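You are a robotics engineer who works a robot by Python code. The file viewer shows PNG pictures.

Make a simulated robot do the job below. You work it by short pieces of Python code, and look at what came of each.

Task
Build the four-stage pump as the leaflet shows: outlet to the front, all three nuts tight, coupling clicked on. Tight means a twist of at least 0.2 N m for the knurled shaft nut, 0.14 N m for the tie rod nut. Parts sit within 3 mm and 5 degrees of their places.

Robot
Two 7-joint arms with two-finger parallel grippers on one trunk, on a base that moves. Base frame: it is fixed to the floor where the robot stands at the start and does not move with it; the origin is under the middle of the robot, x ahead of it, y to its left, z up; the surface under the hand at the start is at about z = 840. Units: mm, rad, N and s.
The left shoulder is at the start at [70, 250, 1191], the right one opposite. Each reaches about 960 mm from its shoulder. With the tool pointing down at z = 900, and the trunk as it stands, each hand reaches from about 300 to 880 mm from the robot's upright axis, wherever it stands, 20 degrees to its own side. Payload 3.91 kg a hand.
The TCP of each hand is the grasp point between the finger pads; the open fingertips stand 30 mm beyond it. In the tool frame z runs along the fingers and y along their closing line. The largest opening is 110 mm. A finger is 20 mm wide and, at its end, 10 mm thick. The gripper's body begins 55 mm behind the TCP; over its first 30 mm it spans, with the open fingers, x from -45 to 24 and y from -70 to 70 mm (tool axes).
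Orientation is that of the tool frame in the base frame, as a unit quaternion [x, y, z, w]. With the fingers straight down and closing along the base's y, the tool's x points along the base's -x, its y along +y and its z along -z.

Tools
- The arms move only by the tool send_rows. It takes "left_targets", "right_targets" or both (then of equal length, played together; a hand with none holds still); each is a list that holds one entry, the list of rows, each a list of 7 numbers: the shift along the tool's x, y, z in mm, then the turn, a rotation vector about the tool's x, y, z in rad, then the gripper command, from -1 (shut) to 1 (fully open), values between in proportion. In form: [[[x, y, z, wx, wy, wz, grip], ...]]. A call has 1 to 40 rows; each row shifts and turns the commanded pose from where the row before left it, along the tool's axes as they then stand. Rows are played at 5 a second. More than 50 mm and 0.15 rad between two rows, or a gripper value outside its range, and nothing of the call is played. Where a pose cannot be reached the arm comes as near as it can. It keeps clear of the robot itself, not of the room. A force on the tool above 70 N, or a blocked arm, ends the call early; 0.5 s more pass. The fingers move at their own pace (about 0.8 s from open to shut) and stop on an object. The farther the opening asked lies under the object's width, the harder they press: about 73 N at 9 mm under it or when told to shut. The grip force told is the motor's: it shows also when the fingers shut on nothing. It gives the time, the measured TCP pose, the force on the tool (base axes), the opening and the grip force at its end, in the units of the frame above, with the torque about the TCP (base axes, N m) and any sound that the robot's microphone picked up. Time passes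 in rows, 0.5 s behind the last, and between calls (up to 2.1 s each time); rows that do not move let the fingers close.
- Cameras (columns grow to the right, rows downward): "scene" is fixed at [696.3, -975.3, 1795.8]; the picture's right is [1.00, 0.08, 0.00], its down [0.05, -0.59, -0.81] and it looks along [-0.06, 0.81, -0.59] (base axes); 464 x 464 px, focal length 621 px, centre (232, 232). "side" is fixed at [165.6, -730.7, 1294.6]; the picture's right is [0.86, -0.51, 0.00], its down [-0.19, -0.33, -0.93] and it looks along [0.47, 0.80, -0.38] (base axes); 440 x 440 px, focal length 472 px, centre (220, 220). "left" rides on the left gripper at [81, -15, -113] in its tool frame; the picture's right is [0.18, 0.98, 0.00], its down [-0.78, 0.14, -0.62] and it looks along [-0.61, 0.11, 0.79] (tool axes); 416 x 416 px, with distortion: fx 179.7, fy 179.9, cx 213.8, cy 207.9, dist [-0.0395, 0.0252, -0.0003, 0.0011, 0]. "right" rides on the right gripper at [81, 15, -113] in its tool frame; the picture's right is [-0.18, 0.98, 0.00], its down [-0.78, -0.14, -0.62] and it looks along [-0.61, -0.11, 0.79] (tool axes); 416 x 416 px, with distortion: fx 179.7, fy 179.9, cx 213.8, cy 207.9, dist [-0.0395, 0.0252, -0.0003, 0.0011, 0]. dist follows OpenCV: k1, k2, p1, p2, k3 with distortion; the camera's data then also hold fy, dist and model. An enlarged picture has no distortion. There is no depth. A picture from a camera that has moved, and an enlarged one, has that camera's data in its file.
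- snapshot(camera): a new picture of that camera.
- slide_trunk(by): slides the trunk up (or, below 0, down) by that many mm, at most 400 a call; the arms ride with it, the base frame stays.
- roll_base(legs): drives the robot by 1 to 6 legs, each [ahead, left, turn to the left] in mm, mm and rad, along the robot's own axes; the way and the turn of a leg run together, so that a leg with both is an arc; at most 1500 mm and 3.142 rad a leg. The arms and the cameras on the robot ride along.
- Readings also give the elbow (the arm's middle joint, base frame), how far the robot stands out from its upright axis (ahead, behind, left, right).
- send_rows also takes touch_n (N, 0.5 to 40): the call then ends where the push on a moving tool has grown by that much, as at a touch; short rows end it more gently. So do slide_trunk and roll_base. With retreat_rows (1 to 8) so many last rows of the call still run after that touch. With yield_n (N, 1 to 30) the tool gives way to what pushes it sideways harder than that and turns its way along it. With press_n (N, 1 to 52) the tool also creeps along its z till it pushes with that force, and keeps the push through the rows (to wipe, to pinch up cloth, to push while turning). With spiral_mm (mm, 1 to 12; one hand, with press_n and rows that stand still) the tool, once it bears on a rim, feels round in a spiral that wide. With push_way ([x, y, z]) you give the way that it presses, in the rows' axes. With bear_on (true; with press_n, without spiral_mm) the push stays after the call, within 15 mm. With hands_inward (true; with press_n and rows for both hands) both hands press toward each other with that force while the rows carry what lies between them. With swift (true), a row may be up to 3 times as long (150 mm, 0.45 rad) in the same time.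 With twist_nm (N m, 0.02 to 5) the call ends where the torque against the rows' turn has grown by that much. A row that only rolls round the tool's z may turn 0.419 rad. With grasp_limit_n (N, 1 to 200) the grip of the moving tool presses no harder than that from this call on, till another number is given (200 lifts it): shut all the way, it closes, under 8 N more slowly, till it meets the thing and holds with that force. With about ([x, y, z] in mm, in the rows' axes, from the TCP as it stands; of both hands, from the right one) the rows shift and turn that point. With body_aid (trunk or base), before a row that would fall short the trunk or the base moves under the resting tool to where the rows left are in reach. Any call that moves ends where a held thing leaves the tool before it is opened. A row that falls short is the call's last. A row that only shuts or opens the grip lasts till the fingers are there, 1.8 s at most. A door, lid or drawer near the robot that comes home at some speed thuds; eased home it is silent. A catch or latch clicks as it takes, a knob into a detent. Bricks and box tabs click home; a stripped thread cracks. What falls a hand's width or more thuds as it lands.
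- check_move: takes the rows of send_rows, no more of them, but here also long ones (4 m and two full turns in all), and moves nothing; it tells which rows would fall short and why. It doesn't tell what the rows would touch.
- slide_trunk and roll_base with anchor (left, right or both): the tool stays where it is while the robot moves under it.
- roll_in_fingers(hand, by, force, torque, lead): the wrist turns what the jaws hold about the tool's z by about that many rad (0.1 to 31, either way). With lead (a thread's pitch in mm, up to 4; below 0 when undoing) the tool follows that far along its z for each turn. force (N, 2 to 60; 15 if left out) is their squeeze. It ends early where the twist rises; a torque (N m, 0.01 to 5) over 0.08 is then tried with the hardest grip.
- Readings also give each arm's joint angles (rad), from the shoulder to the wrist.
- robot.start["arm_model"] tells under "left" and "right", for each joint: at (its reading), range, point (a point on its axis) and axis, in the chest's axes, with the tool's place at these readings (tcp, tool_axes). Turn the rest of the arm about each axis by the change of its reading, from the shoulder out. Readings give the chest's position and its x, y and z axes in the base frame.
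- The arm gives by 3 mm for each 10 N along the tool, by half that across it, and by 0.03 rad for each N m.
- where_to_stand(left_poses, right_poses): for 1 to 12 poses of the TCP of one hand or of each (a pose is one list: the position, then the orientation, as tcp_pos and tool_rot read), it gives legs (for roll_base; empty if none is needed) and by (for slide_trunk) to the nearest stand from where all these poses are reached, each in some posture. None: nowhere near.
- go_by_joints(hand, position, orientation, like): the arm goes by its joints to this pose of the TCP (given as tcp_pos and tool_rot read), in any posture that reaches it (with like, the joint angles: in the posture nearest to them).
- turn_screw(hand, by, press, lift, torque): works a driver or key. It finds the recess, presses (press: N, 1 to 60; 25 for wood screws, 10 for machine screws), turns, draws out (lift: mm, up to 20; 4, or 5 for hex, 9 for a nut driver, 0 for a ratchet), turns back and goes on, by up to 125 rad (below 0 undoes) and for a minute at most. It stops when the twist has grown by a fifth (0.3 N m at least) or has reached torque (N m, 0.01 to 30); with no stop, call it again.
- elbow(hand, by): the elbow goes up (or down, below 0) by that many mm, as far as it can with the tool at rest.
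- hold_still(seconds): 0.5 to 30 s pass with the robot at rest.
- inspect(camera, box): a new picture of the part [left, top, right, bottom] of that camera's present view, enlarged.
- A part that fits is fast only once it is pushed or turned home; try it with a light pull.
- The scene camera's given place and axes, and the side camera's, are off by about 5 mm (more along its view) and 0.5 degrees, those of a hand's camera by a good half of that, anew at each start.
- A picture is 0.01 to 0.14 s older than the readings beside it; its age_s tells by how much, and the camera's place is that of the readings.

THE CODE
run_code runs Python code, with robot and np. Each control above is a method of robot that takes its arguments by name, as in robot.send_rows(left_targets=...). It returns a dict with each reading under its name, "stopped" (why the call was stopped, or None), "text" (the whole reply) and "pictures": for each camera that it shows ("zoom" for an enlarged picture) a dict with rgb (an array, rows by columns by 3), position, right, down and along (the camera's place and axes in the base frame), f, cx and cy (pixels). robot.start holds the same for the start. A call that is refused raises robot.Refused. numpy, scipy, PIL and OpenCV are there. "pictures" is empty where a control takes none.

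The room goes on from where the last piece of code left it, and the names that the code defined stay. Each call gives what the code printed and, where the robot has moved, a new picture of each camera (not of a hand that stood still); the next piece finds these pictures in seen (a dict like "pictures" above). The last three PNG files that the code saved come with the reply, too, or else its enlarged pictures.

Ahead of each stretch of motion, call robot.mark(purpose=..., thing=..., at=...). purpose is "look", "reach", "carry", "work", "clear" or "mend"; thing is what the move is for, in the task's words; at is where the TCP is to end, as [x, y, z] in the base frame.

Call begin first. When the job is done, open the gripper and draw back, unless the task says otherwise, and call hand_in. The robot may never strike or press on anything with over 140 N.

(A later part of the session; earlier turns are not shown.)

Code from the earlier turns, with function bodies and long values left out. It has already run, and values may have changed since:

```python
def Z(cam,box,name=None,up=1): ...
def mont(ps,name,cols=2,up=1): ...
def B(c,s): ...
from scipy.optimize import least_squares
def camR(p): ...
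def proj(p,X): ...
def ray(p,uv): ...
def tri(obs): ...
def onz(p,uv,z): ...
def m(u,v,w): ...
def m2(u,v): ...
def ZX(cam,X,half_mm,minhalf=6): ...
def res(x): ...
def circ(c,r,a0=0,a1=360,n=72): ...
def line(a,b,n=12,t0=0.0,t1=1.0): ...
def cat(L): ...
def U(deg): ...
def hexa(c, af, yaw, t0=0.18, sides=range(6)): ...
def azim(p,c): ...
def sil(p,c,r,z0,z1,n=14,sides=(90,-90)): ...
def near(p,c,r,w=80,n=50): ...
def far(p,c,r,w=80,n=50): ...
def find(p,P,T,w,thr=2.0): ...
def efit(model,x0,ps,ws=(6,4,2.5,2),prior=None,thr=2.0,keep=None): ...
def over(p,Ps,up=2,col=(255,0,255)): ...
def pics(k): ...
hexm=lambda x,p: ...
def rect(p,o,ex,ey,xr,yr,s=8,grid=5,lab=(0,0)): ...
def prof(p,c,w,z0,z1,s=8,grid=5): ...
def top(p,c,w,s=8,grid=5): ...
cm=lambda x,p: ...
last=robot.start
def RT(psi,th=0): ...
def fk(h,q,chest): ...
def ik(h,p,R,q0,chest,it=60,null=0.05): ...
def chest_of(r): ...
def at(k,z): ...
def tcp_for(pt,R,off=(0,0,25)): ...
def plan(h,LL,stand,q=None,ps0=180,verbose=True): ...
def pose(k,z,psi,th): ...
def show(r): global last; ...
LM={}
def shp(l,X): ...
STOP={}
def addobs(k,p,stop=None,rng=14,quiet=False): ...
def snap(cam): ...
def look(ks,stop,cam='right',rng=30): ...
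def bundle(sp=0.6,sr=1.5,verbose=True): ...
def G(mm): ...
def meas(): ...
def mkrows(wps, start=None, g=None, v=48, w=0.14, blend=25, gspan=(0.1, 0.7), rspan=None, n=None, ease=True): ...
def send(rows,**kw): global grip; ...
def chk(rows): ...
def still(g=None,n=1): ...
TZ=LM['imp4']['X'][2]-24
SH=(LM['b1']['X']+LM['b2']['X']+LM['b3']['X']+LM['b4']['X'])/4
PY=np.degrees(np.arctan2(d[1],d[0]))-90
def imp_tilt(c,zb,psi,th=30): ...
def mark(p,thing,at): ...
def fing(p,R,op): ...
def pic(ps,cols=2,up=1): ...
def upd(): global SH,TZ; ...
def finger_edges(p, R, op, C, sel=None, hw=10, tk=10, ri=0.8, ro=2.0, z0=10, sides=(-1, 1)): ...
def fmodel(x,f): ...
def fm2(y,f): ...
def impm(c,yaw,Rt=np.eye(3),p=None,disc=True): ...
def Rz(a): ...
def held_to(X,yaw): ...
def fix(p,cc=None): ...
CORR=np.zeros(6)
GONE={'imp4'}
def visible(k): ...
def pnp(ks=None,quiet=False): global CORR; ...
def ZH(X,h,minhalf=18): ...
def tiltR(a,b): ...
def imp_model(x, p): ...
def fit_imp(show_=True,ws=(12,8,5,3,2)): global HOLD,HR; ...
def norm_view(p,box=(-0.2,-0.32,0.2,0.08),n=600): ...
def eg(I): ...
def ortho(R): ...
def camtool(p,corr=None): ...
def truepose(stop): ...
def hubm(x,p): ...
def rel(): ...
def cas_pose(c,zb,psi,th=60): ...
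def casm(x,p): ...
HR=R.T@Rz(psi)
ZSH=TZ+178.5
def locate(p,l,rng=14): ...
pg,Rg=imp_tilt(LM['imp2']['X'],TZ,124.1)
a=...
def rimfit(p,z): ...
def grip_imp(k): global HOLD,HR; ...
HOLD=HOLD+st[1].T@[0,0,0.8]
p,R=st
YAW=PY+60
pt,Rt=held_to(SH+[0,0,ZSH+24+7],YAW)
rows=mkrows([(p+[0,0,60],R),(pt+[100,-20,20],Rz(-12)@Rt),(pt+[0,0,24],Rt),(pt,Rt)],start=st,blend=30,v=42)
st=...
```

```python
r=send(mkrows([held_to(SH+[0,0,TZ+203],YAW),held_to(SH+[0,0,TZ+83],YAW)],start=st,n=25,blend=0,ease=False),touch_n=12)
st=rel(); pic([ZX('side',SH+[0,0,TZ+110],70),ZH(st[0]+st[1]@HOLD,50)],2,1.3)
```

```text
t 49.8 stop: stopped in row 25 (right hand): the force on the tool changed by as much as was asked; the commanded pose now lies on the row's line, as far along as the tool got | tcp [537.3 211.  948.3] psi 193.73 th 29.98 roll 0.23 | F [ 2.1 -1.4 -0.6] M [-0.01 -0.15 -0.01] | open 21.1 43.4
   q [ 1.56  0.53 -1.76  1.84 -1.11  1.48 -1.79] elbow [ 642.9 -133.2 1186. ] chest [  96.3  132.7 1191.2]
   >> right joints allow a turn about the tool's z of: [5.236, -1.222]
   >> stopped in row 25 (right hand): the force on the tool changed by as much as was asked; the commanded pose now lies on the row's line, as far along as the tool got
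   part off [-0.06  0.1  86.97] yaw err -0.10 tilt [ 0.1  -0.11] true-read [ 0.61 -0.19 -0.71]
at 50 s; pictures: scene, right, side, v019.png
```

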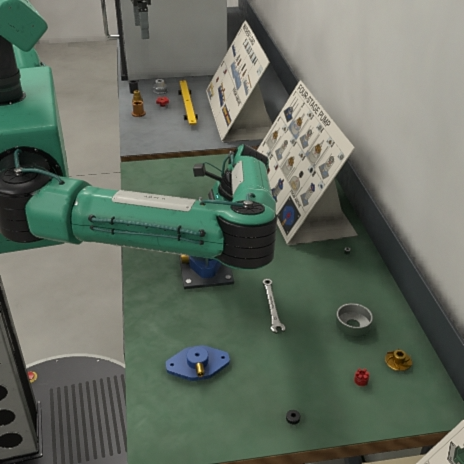

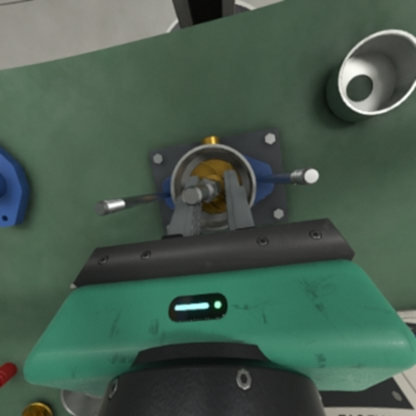

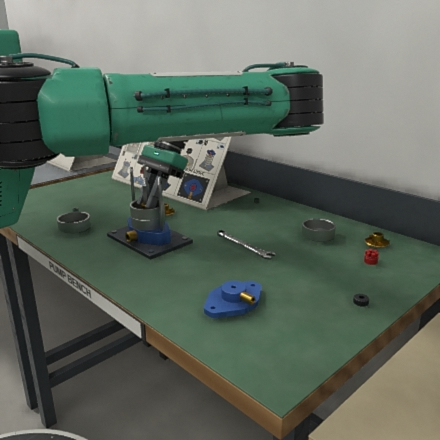

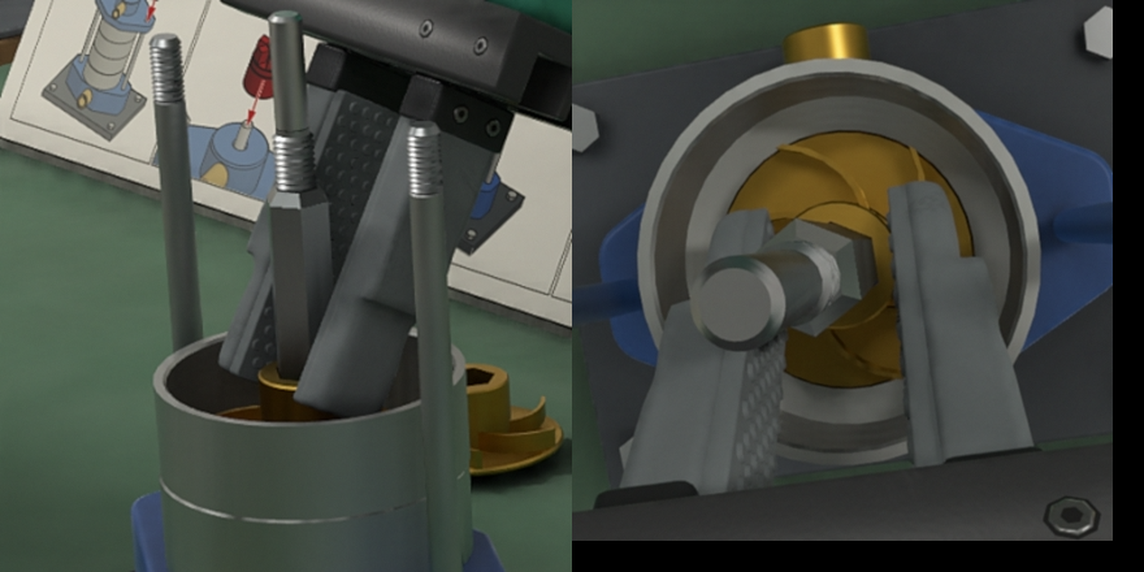

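```python
def vpose(c,ztip,psi): return np.array([c[0],c[1],ztip+30]),RT(psi,0)
p,R=st
mark('clear','second impeller',p-100*R[:,2])
r=send(still(G(33)))
pg,Rg=vpose(LM['cas2']['X'],TZ+16,PY+90)
rows=mkrows([(p-105*R[:,2],R),(p-105*R[:,2]+[70,-25,10],RT(185,27)),(pg+[0,0,80],Rg),(pg+[0,0,1],Rg)],start=st,g=G(98),gspan=(0.4,0.7),blend=35,v=42)
if 'every row' in chk(rows):
    mark('reach','second casing',pg)
    r=send(rows); st=pnp(); print(st[0]-pg)
    a=[ZX(c,SH+[0,0,TZ+85],48) for c in('scene','side')]
    pic([over(q,circ(SH+[0,0,TZ+88],11.3,n=40)[0],1.3) for q in a],2)
```

```text
t 50.5 stop: None | tcp [535.8 212.3 948.7] psi 193.65 th 30.10 roll 0.10 | F [-0.2  0.2  0.6] M [ 0.01 -0.01 -0.01] | open 33.3 0.1
   q [ 1.56  0.53 -1.76  1.84 -1.11  1.47 -1.79] elbow [ 642.9 -133.2 1186. ] chest [  96.1  132.8 1191.3]
   >> right joints allow a turn about the tool's z of: [5.236, -1.222]
check: every row is in reach
t 54.7 stop: None | tcp [872.3  26.8 885.4] psi 104.06 th 0.27 roll -0.21 | F [-0.3  0.1  0.4] M [-0.03 -0.03 -0.01] | open 98.1 0.0
   q [ 1.61  0.76 -1.96  1.27 -1.43  1.24 -0.98] elbow [ 620.6 -221.3 1198.4] chest [  95.7  132.3 1191.6]
   >> right joints allow a turn about the tool's z of: [4.014, -1.92]
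pnp [('cas2', 0.0)] corr [ 1.11 -2.28 -0.13  0.35  0.25  0.02] true-read [ 1.49 -0.09 -0.39]
[-1.95  0.26 -0.52]
at 55 s; pictures: scene, right, side, v020.png
```

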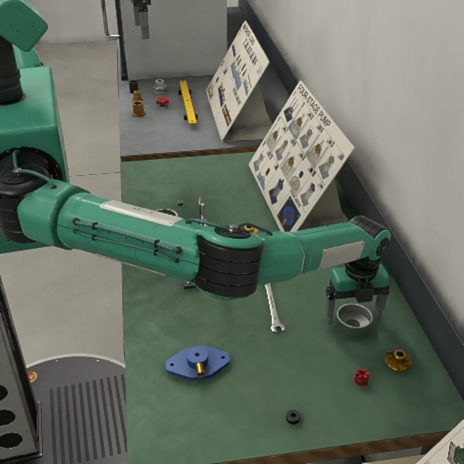

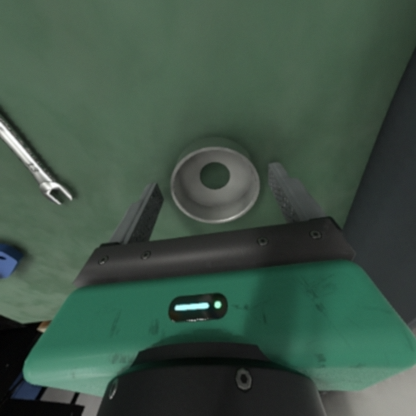

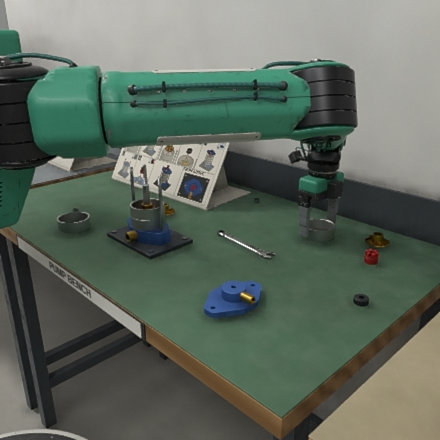

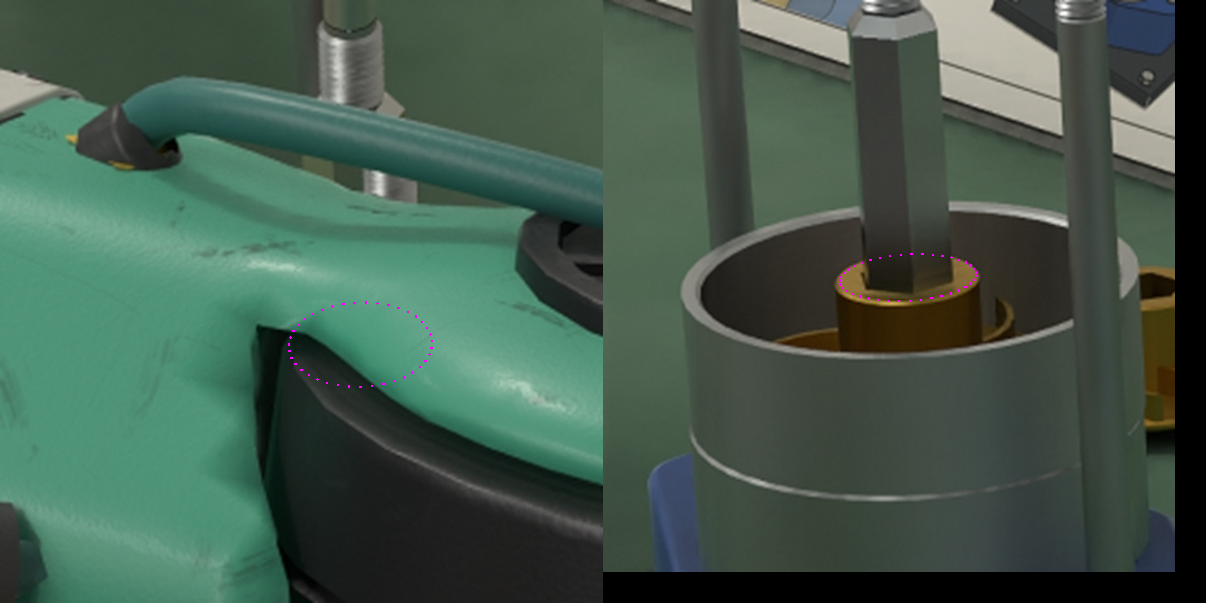

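```python
def grip_cas(k):
    global HOLD,HR
    snap('right'); hc=ZH(LM[k]['X']-[0,0,5],54)
    uv,e,fr,d=locate(hc,LM[k],20); q=fix(hc)
    x,e=efit(casm,LM[k]['X']+d[0]*q['right']+d[1]*q['down'],[hc],ws=(6,4,2,2)); print('seen',x-LM[k]['X'],e)
    p,R=camtool(hc); HOLD=R.T@(x-p); psi=np.degrees(np.arctan2(R[0,1],-R[1,1])); HR=R.T@Rz(psi); print('hold',HOLD,psi); GONE.add(k)
    return (LM[k]['X']-R@HOLD,R),e,hc,x
def view_cas():
    X=st[0]+st[1]@HOLD; hc=ZH(X,58); s1=ZX('side',X-[0,0,5],62)
    x,e=efit(lambda x,p:circ(x,38.03,n=120),X,[hc],ws=(3,2,2)); print('   in-hand change',x-X,e)
    pic([over(hc,casm(X,hc)[0],1.3),over(s1,casm(X,s1)[0],1.3)],2)
rows=mkrows([(pg,Rg)],start=st,n=1,g=G(90))+still(-1)
r=send(rows,grasp_limit_n=45)
st,e,hc,x=grip_cas('cas2'); p,R=st; YAW=PY+90
if e<0.5 and 72<last['right_opening']<77 and 15.5<HOLD[2]<21:
    pt,Rt=held_to(SH+[0,0,TZ+121],YAW)
    mark('carry','second casing onto the pump',pt-[0,0,9])
    rows=mkrows([(p+[0,0,60],R),(pt+[100,-50,108],Rt),(pt+[0,0,112],Rt),(pt,Rt)],start=st,blend=28,v=40)
    if 'every row' in chk(rows):
        r=send(rows); pnp(); st=rel(); view_cas()
else: pic([over(hc,casm(x,hc)[0],1.3)],1)
```

```text
t 55.9 stop: None | tcp [874.9  27.3 886. ] psi 103.97 th 0.07 roll 0.09 | F [ 1.1 -0.1  0.4] M [ 0.07 -0.06  0.01] | open 75.3 42.6
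   q [ 1.61  0.76 -1.95  1.26 -1.43  1.24 -0.99] elbow [ 619.8 -221.3 1194.8] chest [  95.6  132.4 1191.6]
   >> right joints allow a turn about the tool's z of: [4.014, -1.92]
seen [ 1.26 -0.05 -0.69] 0.24
hold [ 0.98  0.03 18.21] 103.71246735464612
check: every row is in reach
t 59.8 stop: None | tcp [526.4 211.  980. ] psi 103.81 th -0.23 roll -0.11 | F [ 0.4  0.2 -2.5] M [ 0.04 -0.02  0.  ] | open 75.3 42.1
   q [ 1.85  0.51 -1.93  2.15 -1.48  1.26  0.13] elbow [ 629.1 -129.8 1282. ] chest [  96.1  132.9 1190.9]
   >> right joints allow a turn about the tool's z of: [3.142, -3.142]
pnp [('b1', 0.02), ('b4', 0.01), ('rodL', 0.02)] corr [-3.59  4.99  5.16 35.49 11.18  7.59] true-read [-0.31 -5.12 -1.44]
   part off [ -1.43  -0.59 120.85] yaw err -29.88 tilt [ 1.93 -0.56] true-read [-0.31 -5.12 -1.45]
   in-hand change [ 0.21 -0.1  -1.02] 0.52
at 60 s; pictures: scene, right, side, v021.png
```

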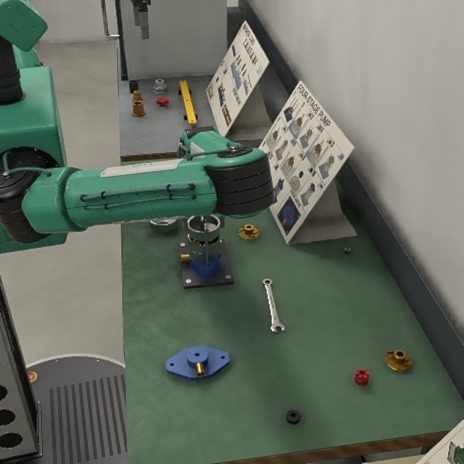

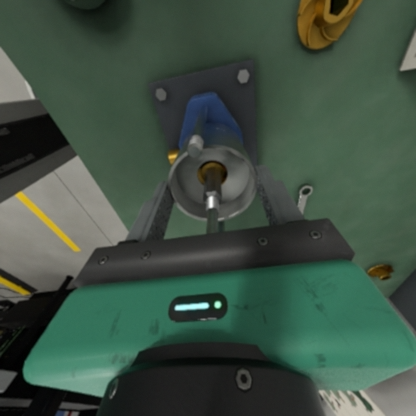

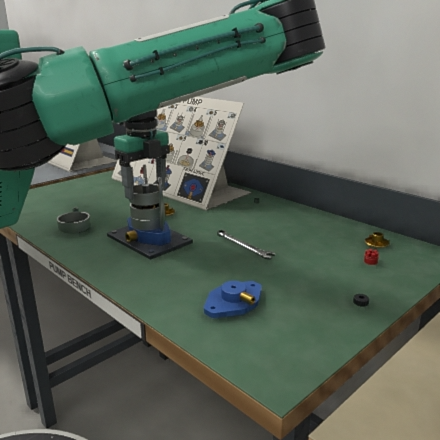

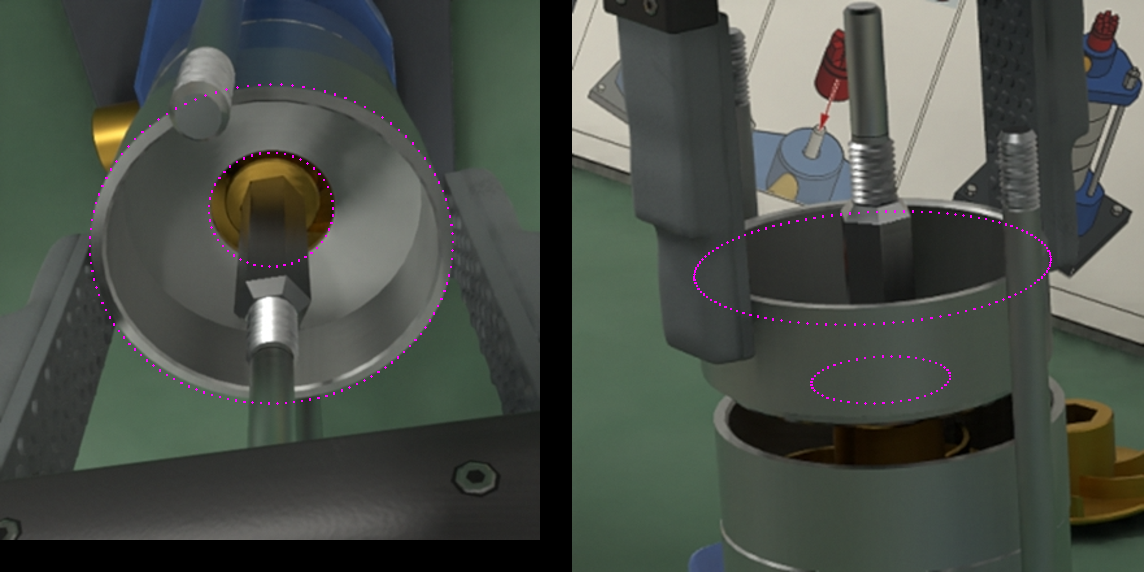

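```python
def pnp(ks=None,quiet=False,skip=()):
    global CORR,LASTO
    snap('right'); O=[]
    for k in ks or [k for k in LM if k not in GONE and k not in skip and visible(k)]:
        p=ZX('right',LM[k]['X'],62 if k.startswith('cas') else 22,minhalf=24); p['corr']=BIAS
        try: uv,e,fr,x=locate(p,LM[k],22)
        except Exception: continue
        if e<0.8 and fr>0.8: O.append((k,p,uv))
    def er(c,O): 
        o=[]
        for k,p,uv in O:
            q=fix(dict(p,corr=c)); o.append((proj(q,LM[k]['X'])[0]-uv)*((LM[k]['X']-q['position'])@q['along'])/q['f'])
        return np.array(o).reshape(-1,2)
    sol=lambda O: least_squares(lambda c:np.r_[er(c,O).ravel()/0.07,(c-BIAS)/[1.0,1.0,1.0,1.5,1.5,1.5]],BIAS.copy())
    s=sol(O); drop=[]
    while len(O)>1 and 2*s.cost>12+4*len(O):
        ss=[sol(O[:i]+O[i+1:]) for i in range(len(O))]; i=int(np.argmin([a.cost for a in ss])); drop.append(O.pop(i)[0]); s=ss[i]
    e=np.linalg.norm(er(s.x,O),axis=1); LASTO=O
    CORR=s.x; STOP['now']=CORR; tp=truepose('now')
    if not quiet or drop: print('pnp',[(o[0],round(float(a),2)) for o,a in zip(O,e)],'dropped',drop,'corr',CORR,'true-read',tp[0]-meas()[0])
    return tp
BIAS=np.array([0.4,-1.4,0,0,0,0.])
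pnp(); st=rel(); view_cas()
X=st[0]+st[1]@HOLD; a=[ZX(c,X-[0,0,10],55) for c in('scene','side')]
x,e=efit(lambda x,p:circ(x,38.03,n=140),X,a,ws=(5,3,2,2)); print(x-SH-[0,0,TZ],e)
pic([over(q,circ(x,38)[0],1.3) for q in a],2)
```

```text
pnp [('b1', 0.02), ('b4', 0.01), ('rodL', 0.03)] dropped [] corr [-0.32 -2.51  0.4  -1.17  0.64  0.18] true-read [ 1.15 -0.31  0.66]
   part off [ -0.16   3.54 122.91] yaw err -29.93 tilt [-0.22  0.05] true-read [ 1.15 -0.3   0.66]
   in-hand change [-0.04  0.13  0.19] 0.01
[ -0.27   3.54 122.96] 0.25
at 60 s; pictures: v022.png, v023.png
```

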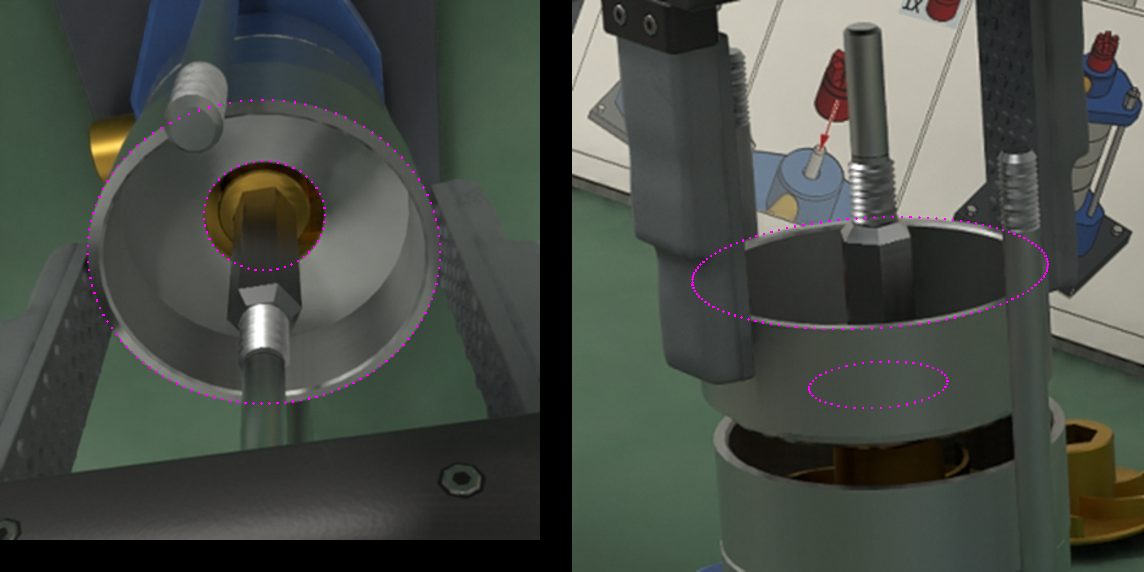

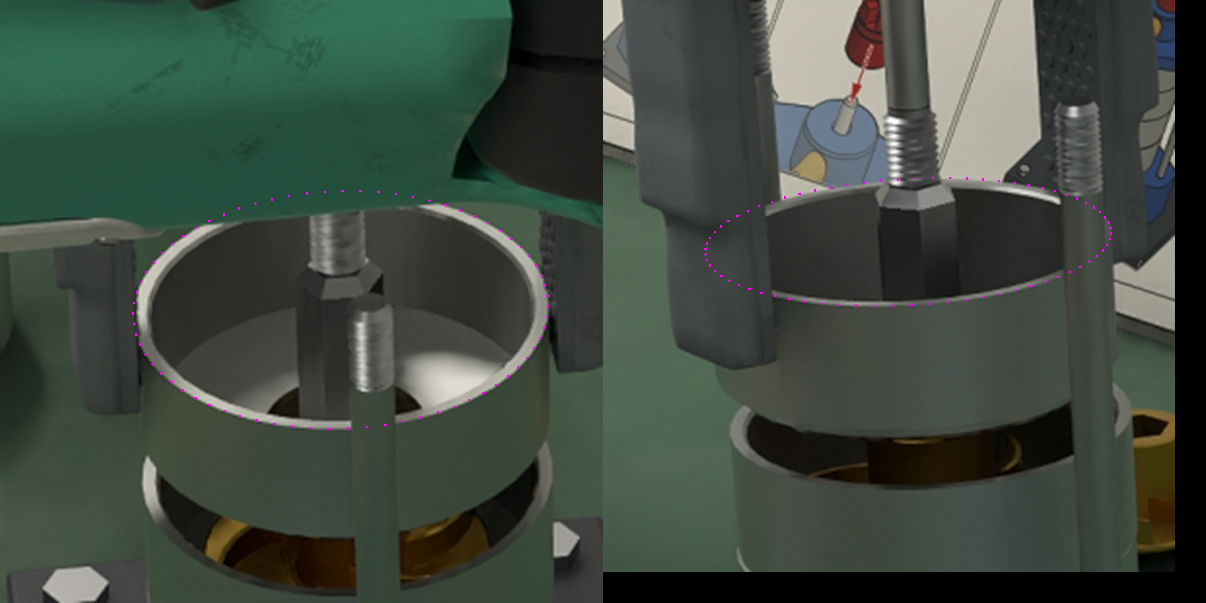

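```python
r=send(mkrows([held_to(SH+[0,0,TZ+119.5],YAW),held_to(SH+[0,0,TZ+107],YAW)],start=st,n=7,blend=0,ease=False),touch_n=9)
st=rel(); view_cas()
```

```text
t 61.8 stop: stopped in row 7 (right hand): the force on the tool changed by as much as was asked; the commanded pose now lies on the row's line, as far along as the tool got | tcp [527.5 206.7 969.1] psi 103.81 th -0.09 roll 0.07 | F [ 1.1 -0.3 -1.5] M [0.02 0.02 0.01] | open 75.3 42.0
   q [ 1.83  0.52 -1.94  2.15 -1.51  1.25  0.13] elbow [ 632.9 -129.6 1277.2] chest [  96.   133.  1190.8]
   >> right joints allow a turn about the tool's z of: [2.793, -3.142]
   >> stopped in row 7 (right hand): the force on the tool changed by as much as was asked; the commanded pose now lies on the row's line, as far along as the tool got
   part off [  1.    -0.22 111.78] yaw err -29.91 tilt [-0.11  0.02] true-read [1.2  0.2  0.43]
   in-hand change [-0.01  0.03  0.02] 0.01
at 62 s; pictures: scene, right, side, v024.png
```

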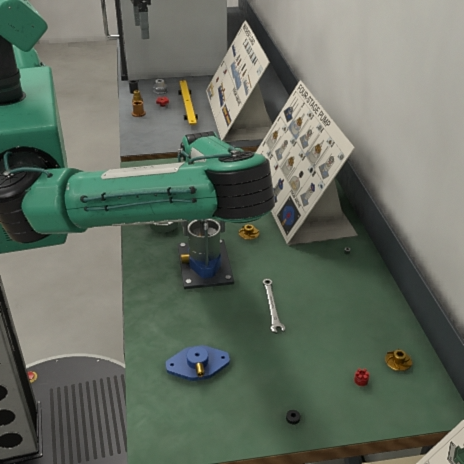

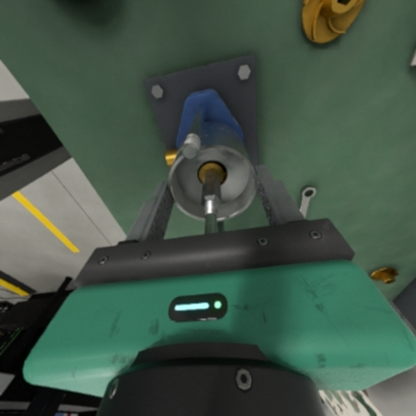

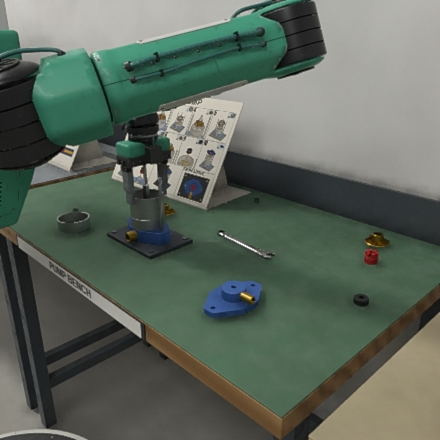

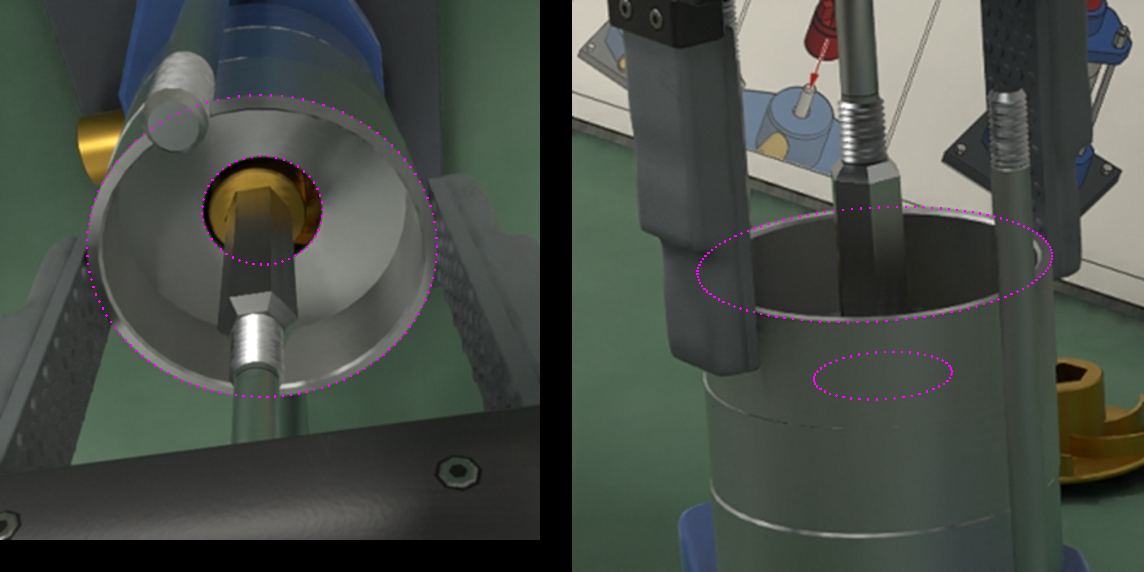

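```python
p,R=st
mark('clear','second casing',p+[0,0,105])
r=send(still(G(88)))
pg,Rg=vpose(LM['imp3']['X'],TZ+13.6,94.15)
rows=mkrows([(p+[0,0,112],R),(p+[90,-55,106],R),(pg+[0,0,80],Rg),(pg+[0,0,6],Rg)],start=st,g=G(42),gspan=(0.4,0.7),blend=30,v=42)
if 'every row' in chk(rows):
    mark('reach','third impeller',pg)
    r=send(rows); st=pnp(); print(st[0]-pg)
    rimfit(ZX('side',SH+[0,0,TZ+100],50),112)
    pic([over(q,fing(*st,42),1.3) for q in [ZH(LM['imp3']['X'],40),ZX('scene',LM['imp3']['X'],40),ZX('side',LM['imp3']['X'],40)]],3)
```

```text
t 62.5 stop: None | tcp [528.1 206.8 968.9] psi 103.81 th -0.23 roll -0.11 | F [-0.1 -0.2  0.7] M [0.03 0.   0.  ] | open 88.3 0.0
   q [ 1.83  0.52 -1.94  2.15 -1.51  1.25  0.13] elbow [ 633.  -130.9 1276.7] chest [  95.9  133.  1190.9]
   >> right joints allow a turn about the tool's z of: [2.793, -3.142]
check: every row is in reach
t 67.0 stop: None | tcp [959.3 -79.5 889.2] psi 93.97 th 0.16 roll 0.01 | F [-0.1 -0.7  0.1] M [ 0.   -0.01 -0.02] | open 42.1 0.1
   q [ 1.54  0.73 -1.9   0.84 -1.35  1.3  -1.21] elbow [ 621.6 -210.6 1175.3] chest [  96.2  131.7 1190.1]
   >> right joints allow a turn about the tool's z of: [4.363, -1.745]
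pnp [('imp3', 0.0)] dropped [] corr [ 0.23 -1.06  0.05 -0.12 -0.06 -0.01] true-read [ 1.82 -0.07  0.11]
[ 1.71 -3.86  6.18]
rim height, side offset [112.11   0.81] 0.08
at 67 s; pictures: scene, right, side, v025.png
```

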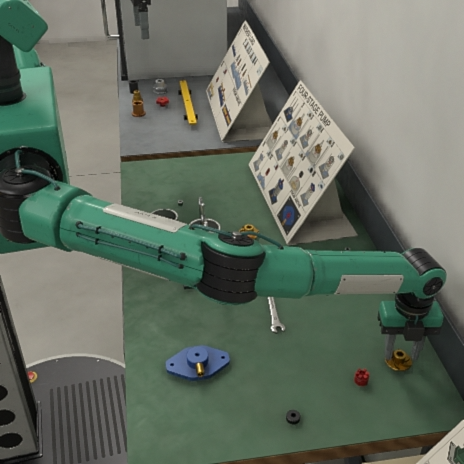

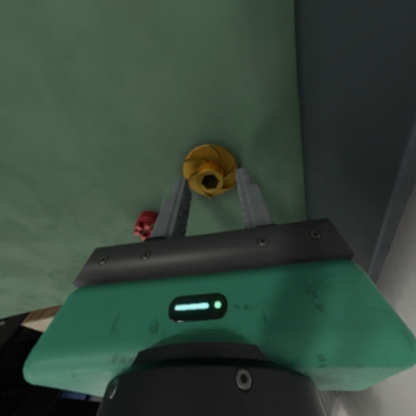

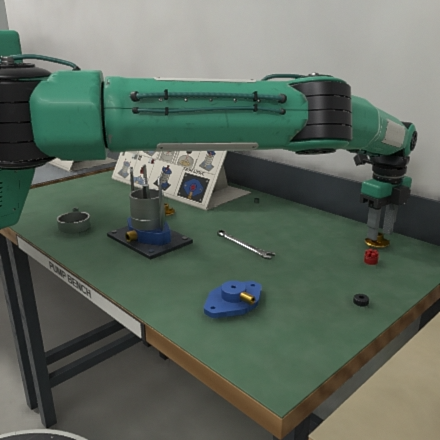

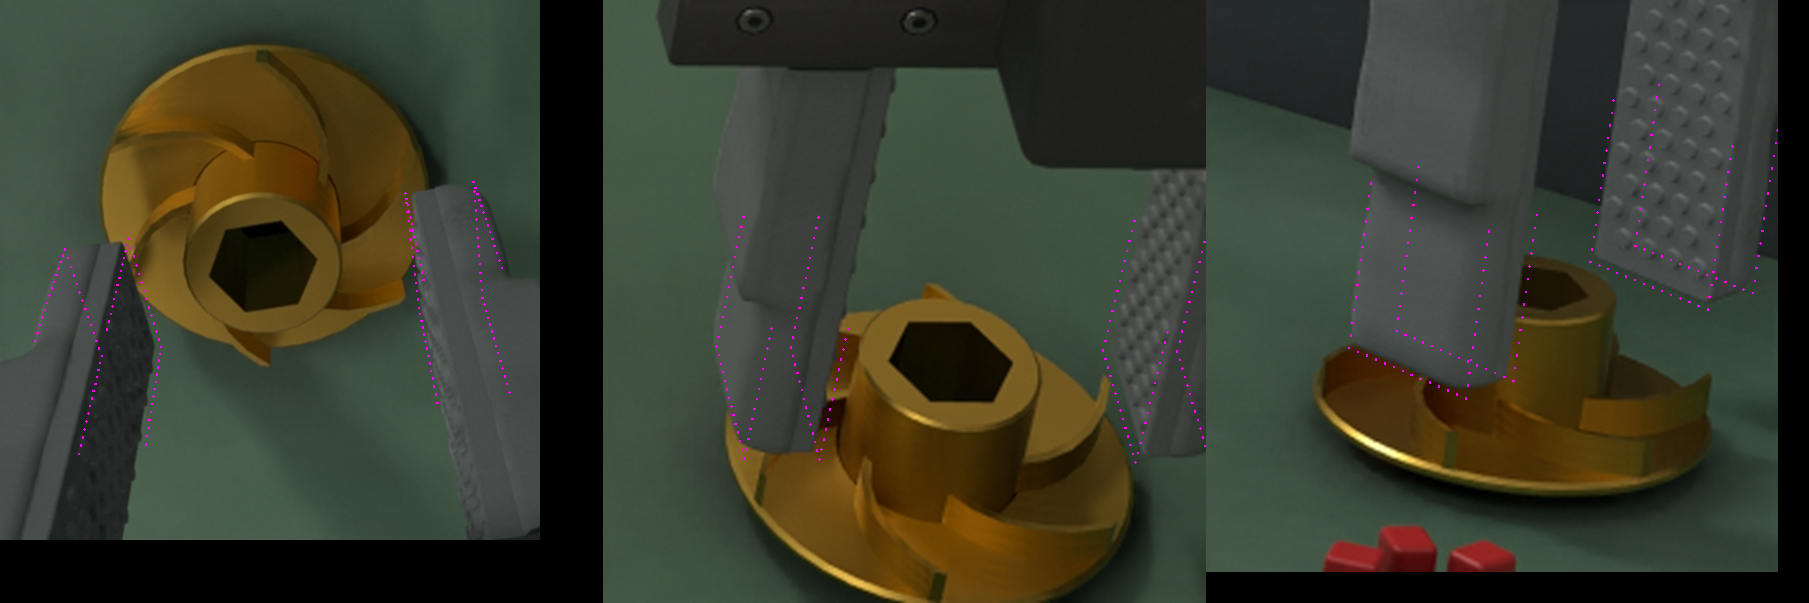

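```python
def hubv(x,p):
    a=azim(p,x[:3])
    if p['cam']=='right': L=[hexa([0,0,0],14.47,x[3]),circ([0,0,-18.6],26.97,a-68,a+50,60)]
    else: L=[circ([0,0,-18.75],27,a-80,a+80,60)]
    P,T=cat(L); return x[:3]+P,T
def grip_impv(k):
    global HOLD,HR
    snap('right'); hh=ZH(LM[k]['X']-[0,0,8],34)
    uv,e,fr,d=locate(hh,LM[k],30); q=fix(hh)
    x,e=efit(hubv,[*(LM[k]['X']+d[0]*q['right']+d[1]*q['down']),LM[k]['shape'][2]],[hh],ws=(4,2,2)); print('seen',x[:3]-LM[k]['X'],x[3],e)
    p,R=camtool(hh); HOLD=R.T@(x[:3]-p); HR=R.T@Rz(x[3]); print('hold',HOLD); GONE.add(k)
    return (LM[k]['X']-R@HOLD,R),e,hh,x
def view_imp():
    X=st[0]+st[1]@HOLD; Rp=st[1]@HR; yaw=np.degrees(np.arctan2(Rp[1,0],Rp[0,0]))
    ps=[ZH(X-[0,0,8],36),ZX('side',X-[0,0,25],42),ZX('scene',X-[0,0,25],42)]
    x,e=efit(hubv,np.r_[X,yaw],ps[:2],ws=(3,2,2)); print('   direct fit off',x[:3]-SH-[0,0,TZ],x[3]-PY,e)
    pic([over(q,hubv(x,q)[0],1.3) for q in ps],3); return x
r=send(mkrows([(pg,Rg)],start=st,n=2)+still(-1),grasp_limit_n=45)
st,e,hh,x=grip_impv('imp3'); p,R=st; YAW=PY
if e<0.5 and 19<last['right_opening']<25 and 17<HOLD[2]<23:
    pt,Rt=held_to(SH+[0,0,ZSH+24+7],YAW)
    mark('carry','third impeller onto the shaft',held_to(SH+[0,0,TZ+112],YAW)[0])
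    rows=mkrows([(p+[0,0,60],R),(pt+[90,-60,18],Rt),(pt+[0,0,24],Rt),(pt,Rt)],start=st,blend=30,v=42)
    if 'every row' in chk(rows):
        r=send(rows); pnp(); st=rel(); x=view_imp()
else: pic([over(hh,hubv(x,hh)[0],1.3)],1)
```

```text
t 68.5 stop: None | tcp [959.3 -74.7 882.1] psi 94.46 th -0.16 roll -0.17 | F [ 0.  -0.1 -0.1] M [ 0.    0.01 -0.02] | open 24.7 38.7
   q [ 1.53  0.72 -1.9   0.83 -1.35  1.29 -1.21] elbow [ 624.1 -209.7 1174. ] chest [  96.2  131.7 1190.1]
   >> right joints allow a turn about the tool's z of: [4.189, -1.745]
seen [ 0.06 -0.04  0.47] 4.29094538727262 0.21
hold [-1.18  0.08 17.4 ]
check: every row is in reach
t 72.4 stop: None | tcp [ 525.9  208.9 1065.4] psi 103.49 th -0.07 roll -0.09 | F [-0.3 -0.6 -1.5] M [-0.02 -0.02  0.  ] | open 24.7 38.9
   q [ 1.98  0.54 -1.81  2.14 -1.29  1.37  0.08] elbow [ 617.1 -144.8 1328.8] chest [  96.   132.9 1190.5]
   >> right joints allow a turn about the tool's z of: [3.491, -3.142]
pnp [('imp1', 0.02), ('b1', 0.04), ('b3', 0.12), ('b4', 0.1), ('rodL', 0.07), ('rodR', 0.1)] dropped [] corr [ 0.61 -1.59 -0.71 -0.45 -0.2   0.  ] true-read [-0.06  0.48  1.04]
   part off [ -1.35   0.17 209.51] yaw err -0.23 tilt [-0.04 -0.05] true-read [-0.06  0.48  1.04]
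   direct fit off [ -1.36   0.38 209.76] -0.038685403073726476 0.28
at 72 s; pictures: scene, right, side, v026.png
```

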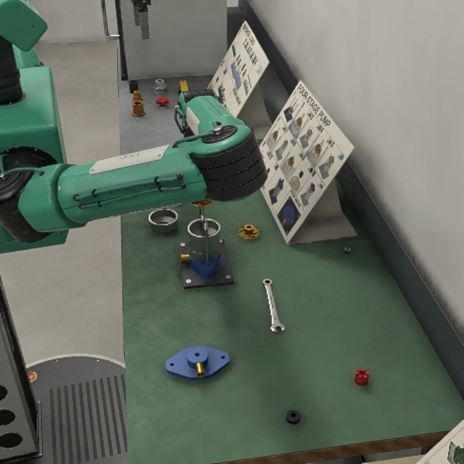

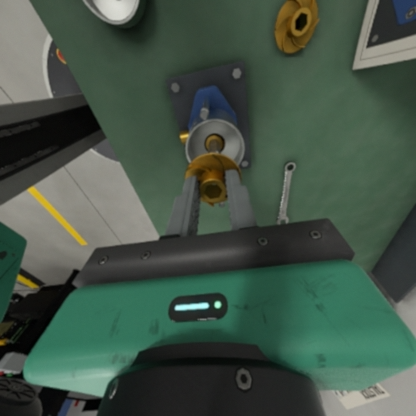

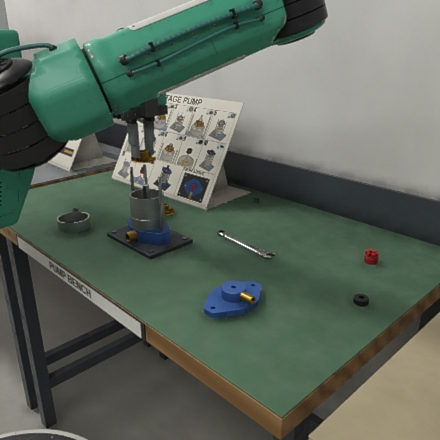

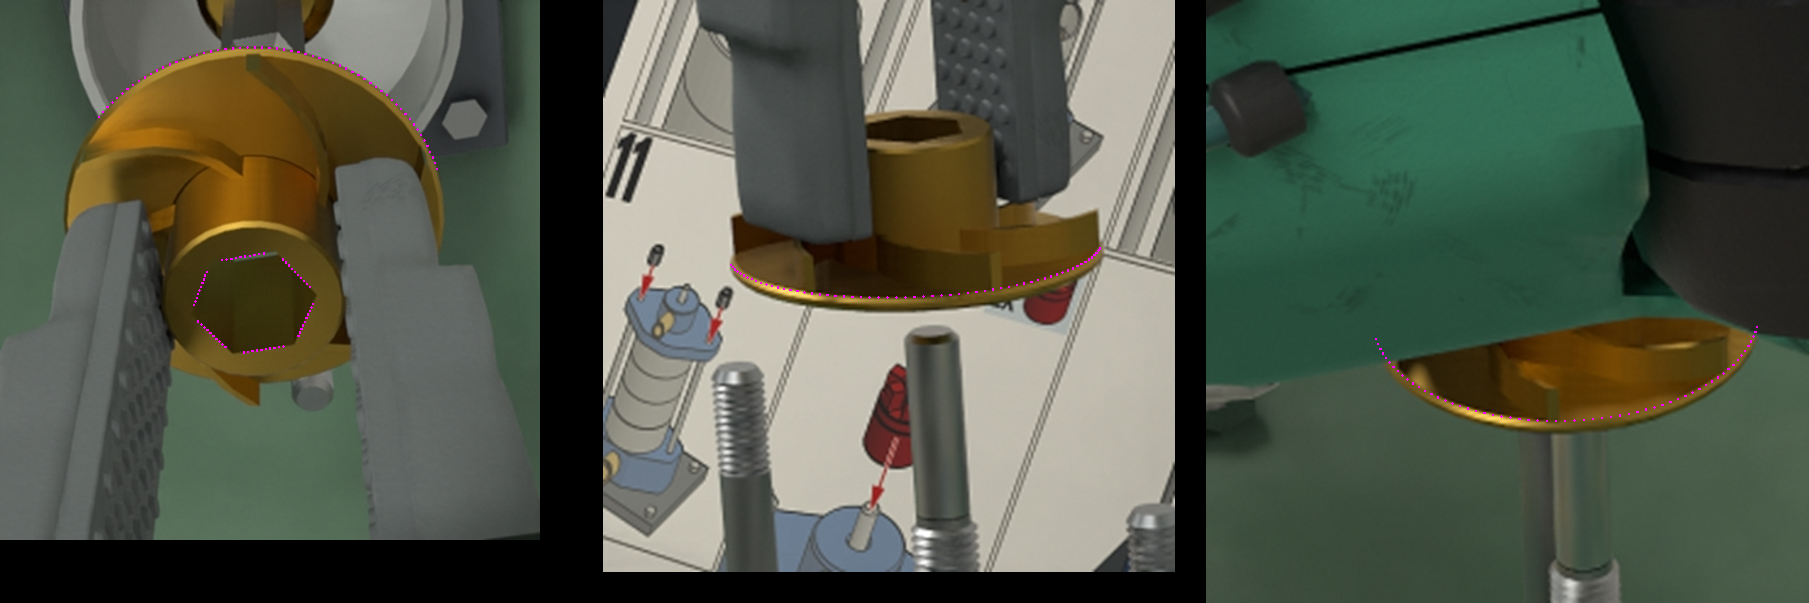

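```python
def view_imp():
    global HOLD
    X=st[0]+st[1]@HOLD; Rp=st[1]@HR; yaw=np.degrees(np.arctan2(Rp[1,0],Rp[0,0]))
    ps=[ZH(X-[0,0,8],36),ZX('side',X-[0,0,25],42),ZX('scene',X-[0,0,25],42)]
    d=X-fix(ps[0])['position']; d/=np.linalg.norm(d)
    mod=lambda x,p: hexa(x[:3],14.47,x[3]) if p['cam']=='right' else hubv(x,p)
    x,e=efit(mod,np.r_[X+2*d,yaw],ps,ws=(3,2,2)); print('   direct fit off',x[:3]-SH-[0,0,TZ],x[3]-PY,e,'vs',X-SH-[0,0,TZ])
    pic([over(q,hubv(x,q)[0],1.3) for q in ps],3); return x
x=view_imp()
```

```text
direct fit off [ -1.34  -0.51 208.32] -0.08228971192199452 0.29 vs [ -1.35   0.17 209.51]
at 72 s; pictures: v027.png
```

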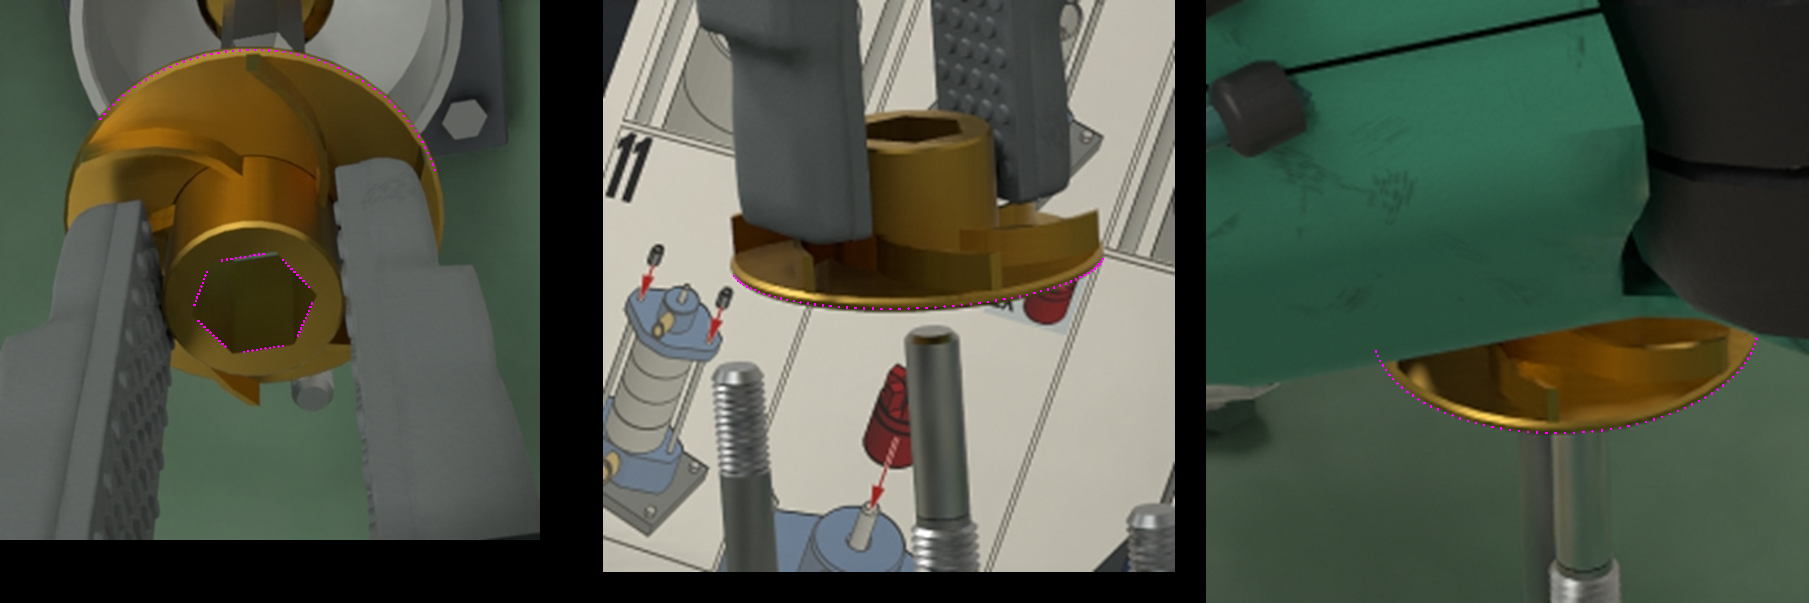

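```python
HOLD=st[1].T@(x[:3]-st[0]); print(HOLD)
r=send(mkrows([held_to(SH+[0,0,TZ+203],YAW),held_to(SH+[0,0,TZ+107],YAW)],start=st,n=20,blend=0,ease=False),touch_n=12)
st=rel(); pic([ZX('side',SH+[0,0,TZ+130],70),ZH(st[0]+st[1]@HOLD,50)],2,1.3)
```

```text
[-1.85 -0.06 18.59]
t 77.2 stop: stopped in row 20 (right hand): the force on the tool changed by as much as was asked; the commanded pose now lies on the row's line, as far along as the tool got | tcp [525.4 209.1 969.9] psi 103.97 th -0.23 roll -0.11 | F [ 0.9 -0.2 -0.6] M [ 0.   -0.06 -0.03] | open 24.7 39.2
   q [ 1.83  0.51 -1.93  2.15 -1.51  1.25  0.13] elbow [ 634.6 -126.9 1274. ] chest [  96.   133.1 1191. ]
   >> right joints allow a turn about the tool's z of: [2.793, -3.142]
   >> stopped in row 20 (right hand): the force on the tool changed by as much as was asked; the commanded pose now lies on the row's line, as far along as the tool got
   part off [ -0.15  -0.12 111.51] yaw err 0.30 tilt [-0.16 -0.09] true-read [ 1.61  0.71 -0.27]
at 77 s; pictures: scene, right, side, v028.png
```

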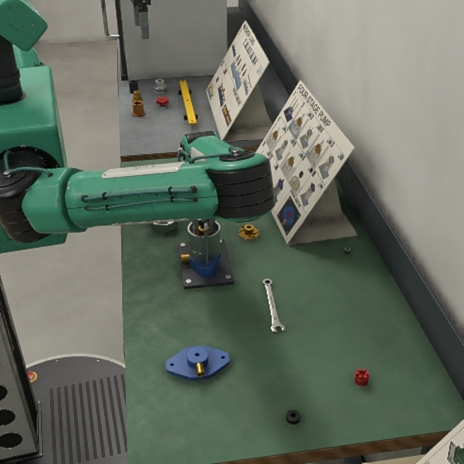

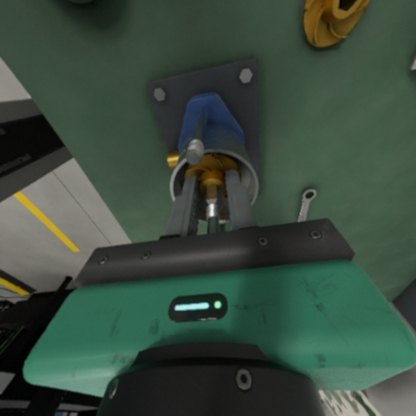

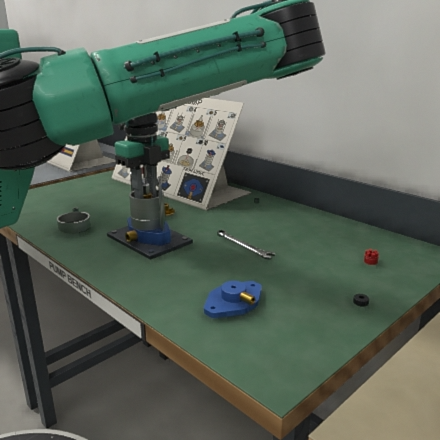

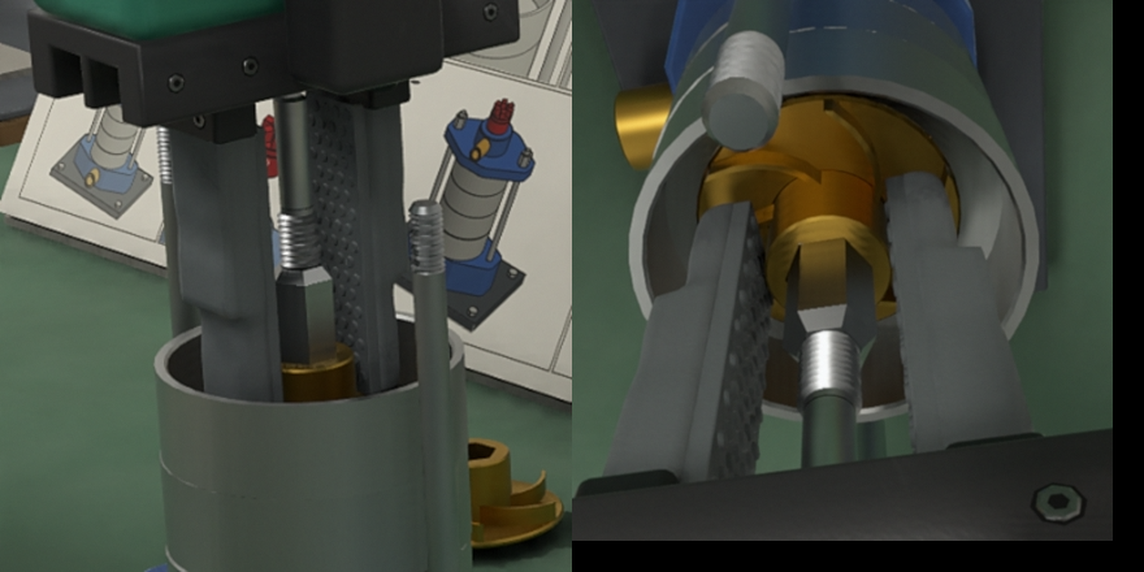

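```python
p,R=st
mark('clear','third impeller',p+[0,0,100])
r=send(still(G(34)))
pg,Rg=vpose(LM['cas1']['X'],TZ+14,PY+90)
rows=mkrows([(p+[0,0,106],R),(pg+[20,-25,185],Rg),(pg+[0,0,90],Rg),(pg+[0,0,2],Rg)],start=st,g=G(98),gspan=(0.4,0.7),blend=30,v=42)
if 'every row' in chk(rows):
    mark('reach','third casing',pg)
    r=send(rows); st=pnp(); print(st[0]-pg)
    a=[ZX(c,SH+[0,0,TZ+110],48) for c in('scene','side')]
    pic([over(q,circ(SH+[0,0,TZ+112],11.3,n=40)[0],1.3) for q in a],2)
```

```text
t 77.8 stop: None | tcp [524.9 209.3 969.6] psi 103.97 th -0.23 roll -0.11 | F [-0.1  0.   1.2] M [ 0.02 -0.01 -0.01] | open 34.4 0.1
   q [ 1.83  0.5  -1.93  2.15 -1.51  1.25  0.13] elbow [ 631.2 -127.7 1276.7] chest [  95.4  132.3 1191.8]
   >> right joints allow a turn about the tool's z of: [2.793, -3.142]
check: every row is in reach
t 81.0 stop: None | tcp [394.4 364.1 883.9] psi 103.65 th -0.07 roll -0.09 | F [-0.3  0.6  0.4] M [ 0.02 -0.03  0.  ] | open 98.2 0.0
   q [ 1.72 -0.08 -2.01  1.9  -1.57  1.1   0.49] elbow [ 598.3  101.6 1244.6] chest [  94.9  133.6 1191.9]
   >> right joints allow a turn about the tool's z of: [2.443, -3.491]
pnp [('nut1', 0.03), ('cas1', 0.04)] dropped [] corr [-0.1  -2.04  0.27  0.41 -0.9   1.43] true-read [1.24 1.44 0.47]
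[-2.36 -0.67  0.84]
at 81 s; pictures: scene, right, side, v029.png
```

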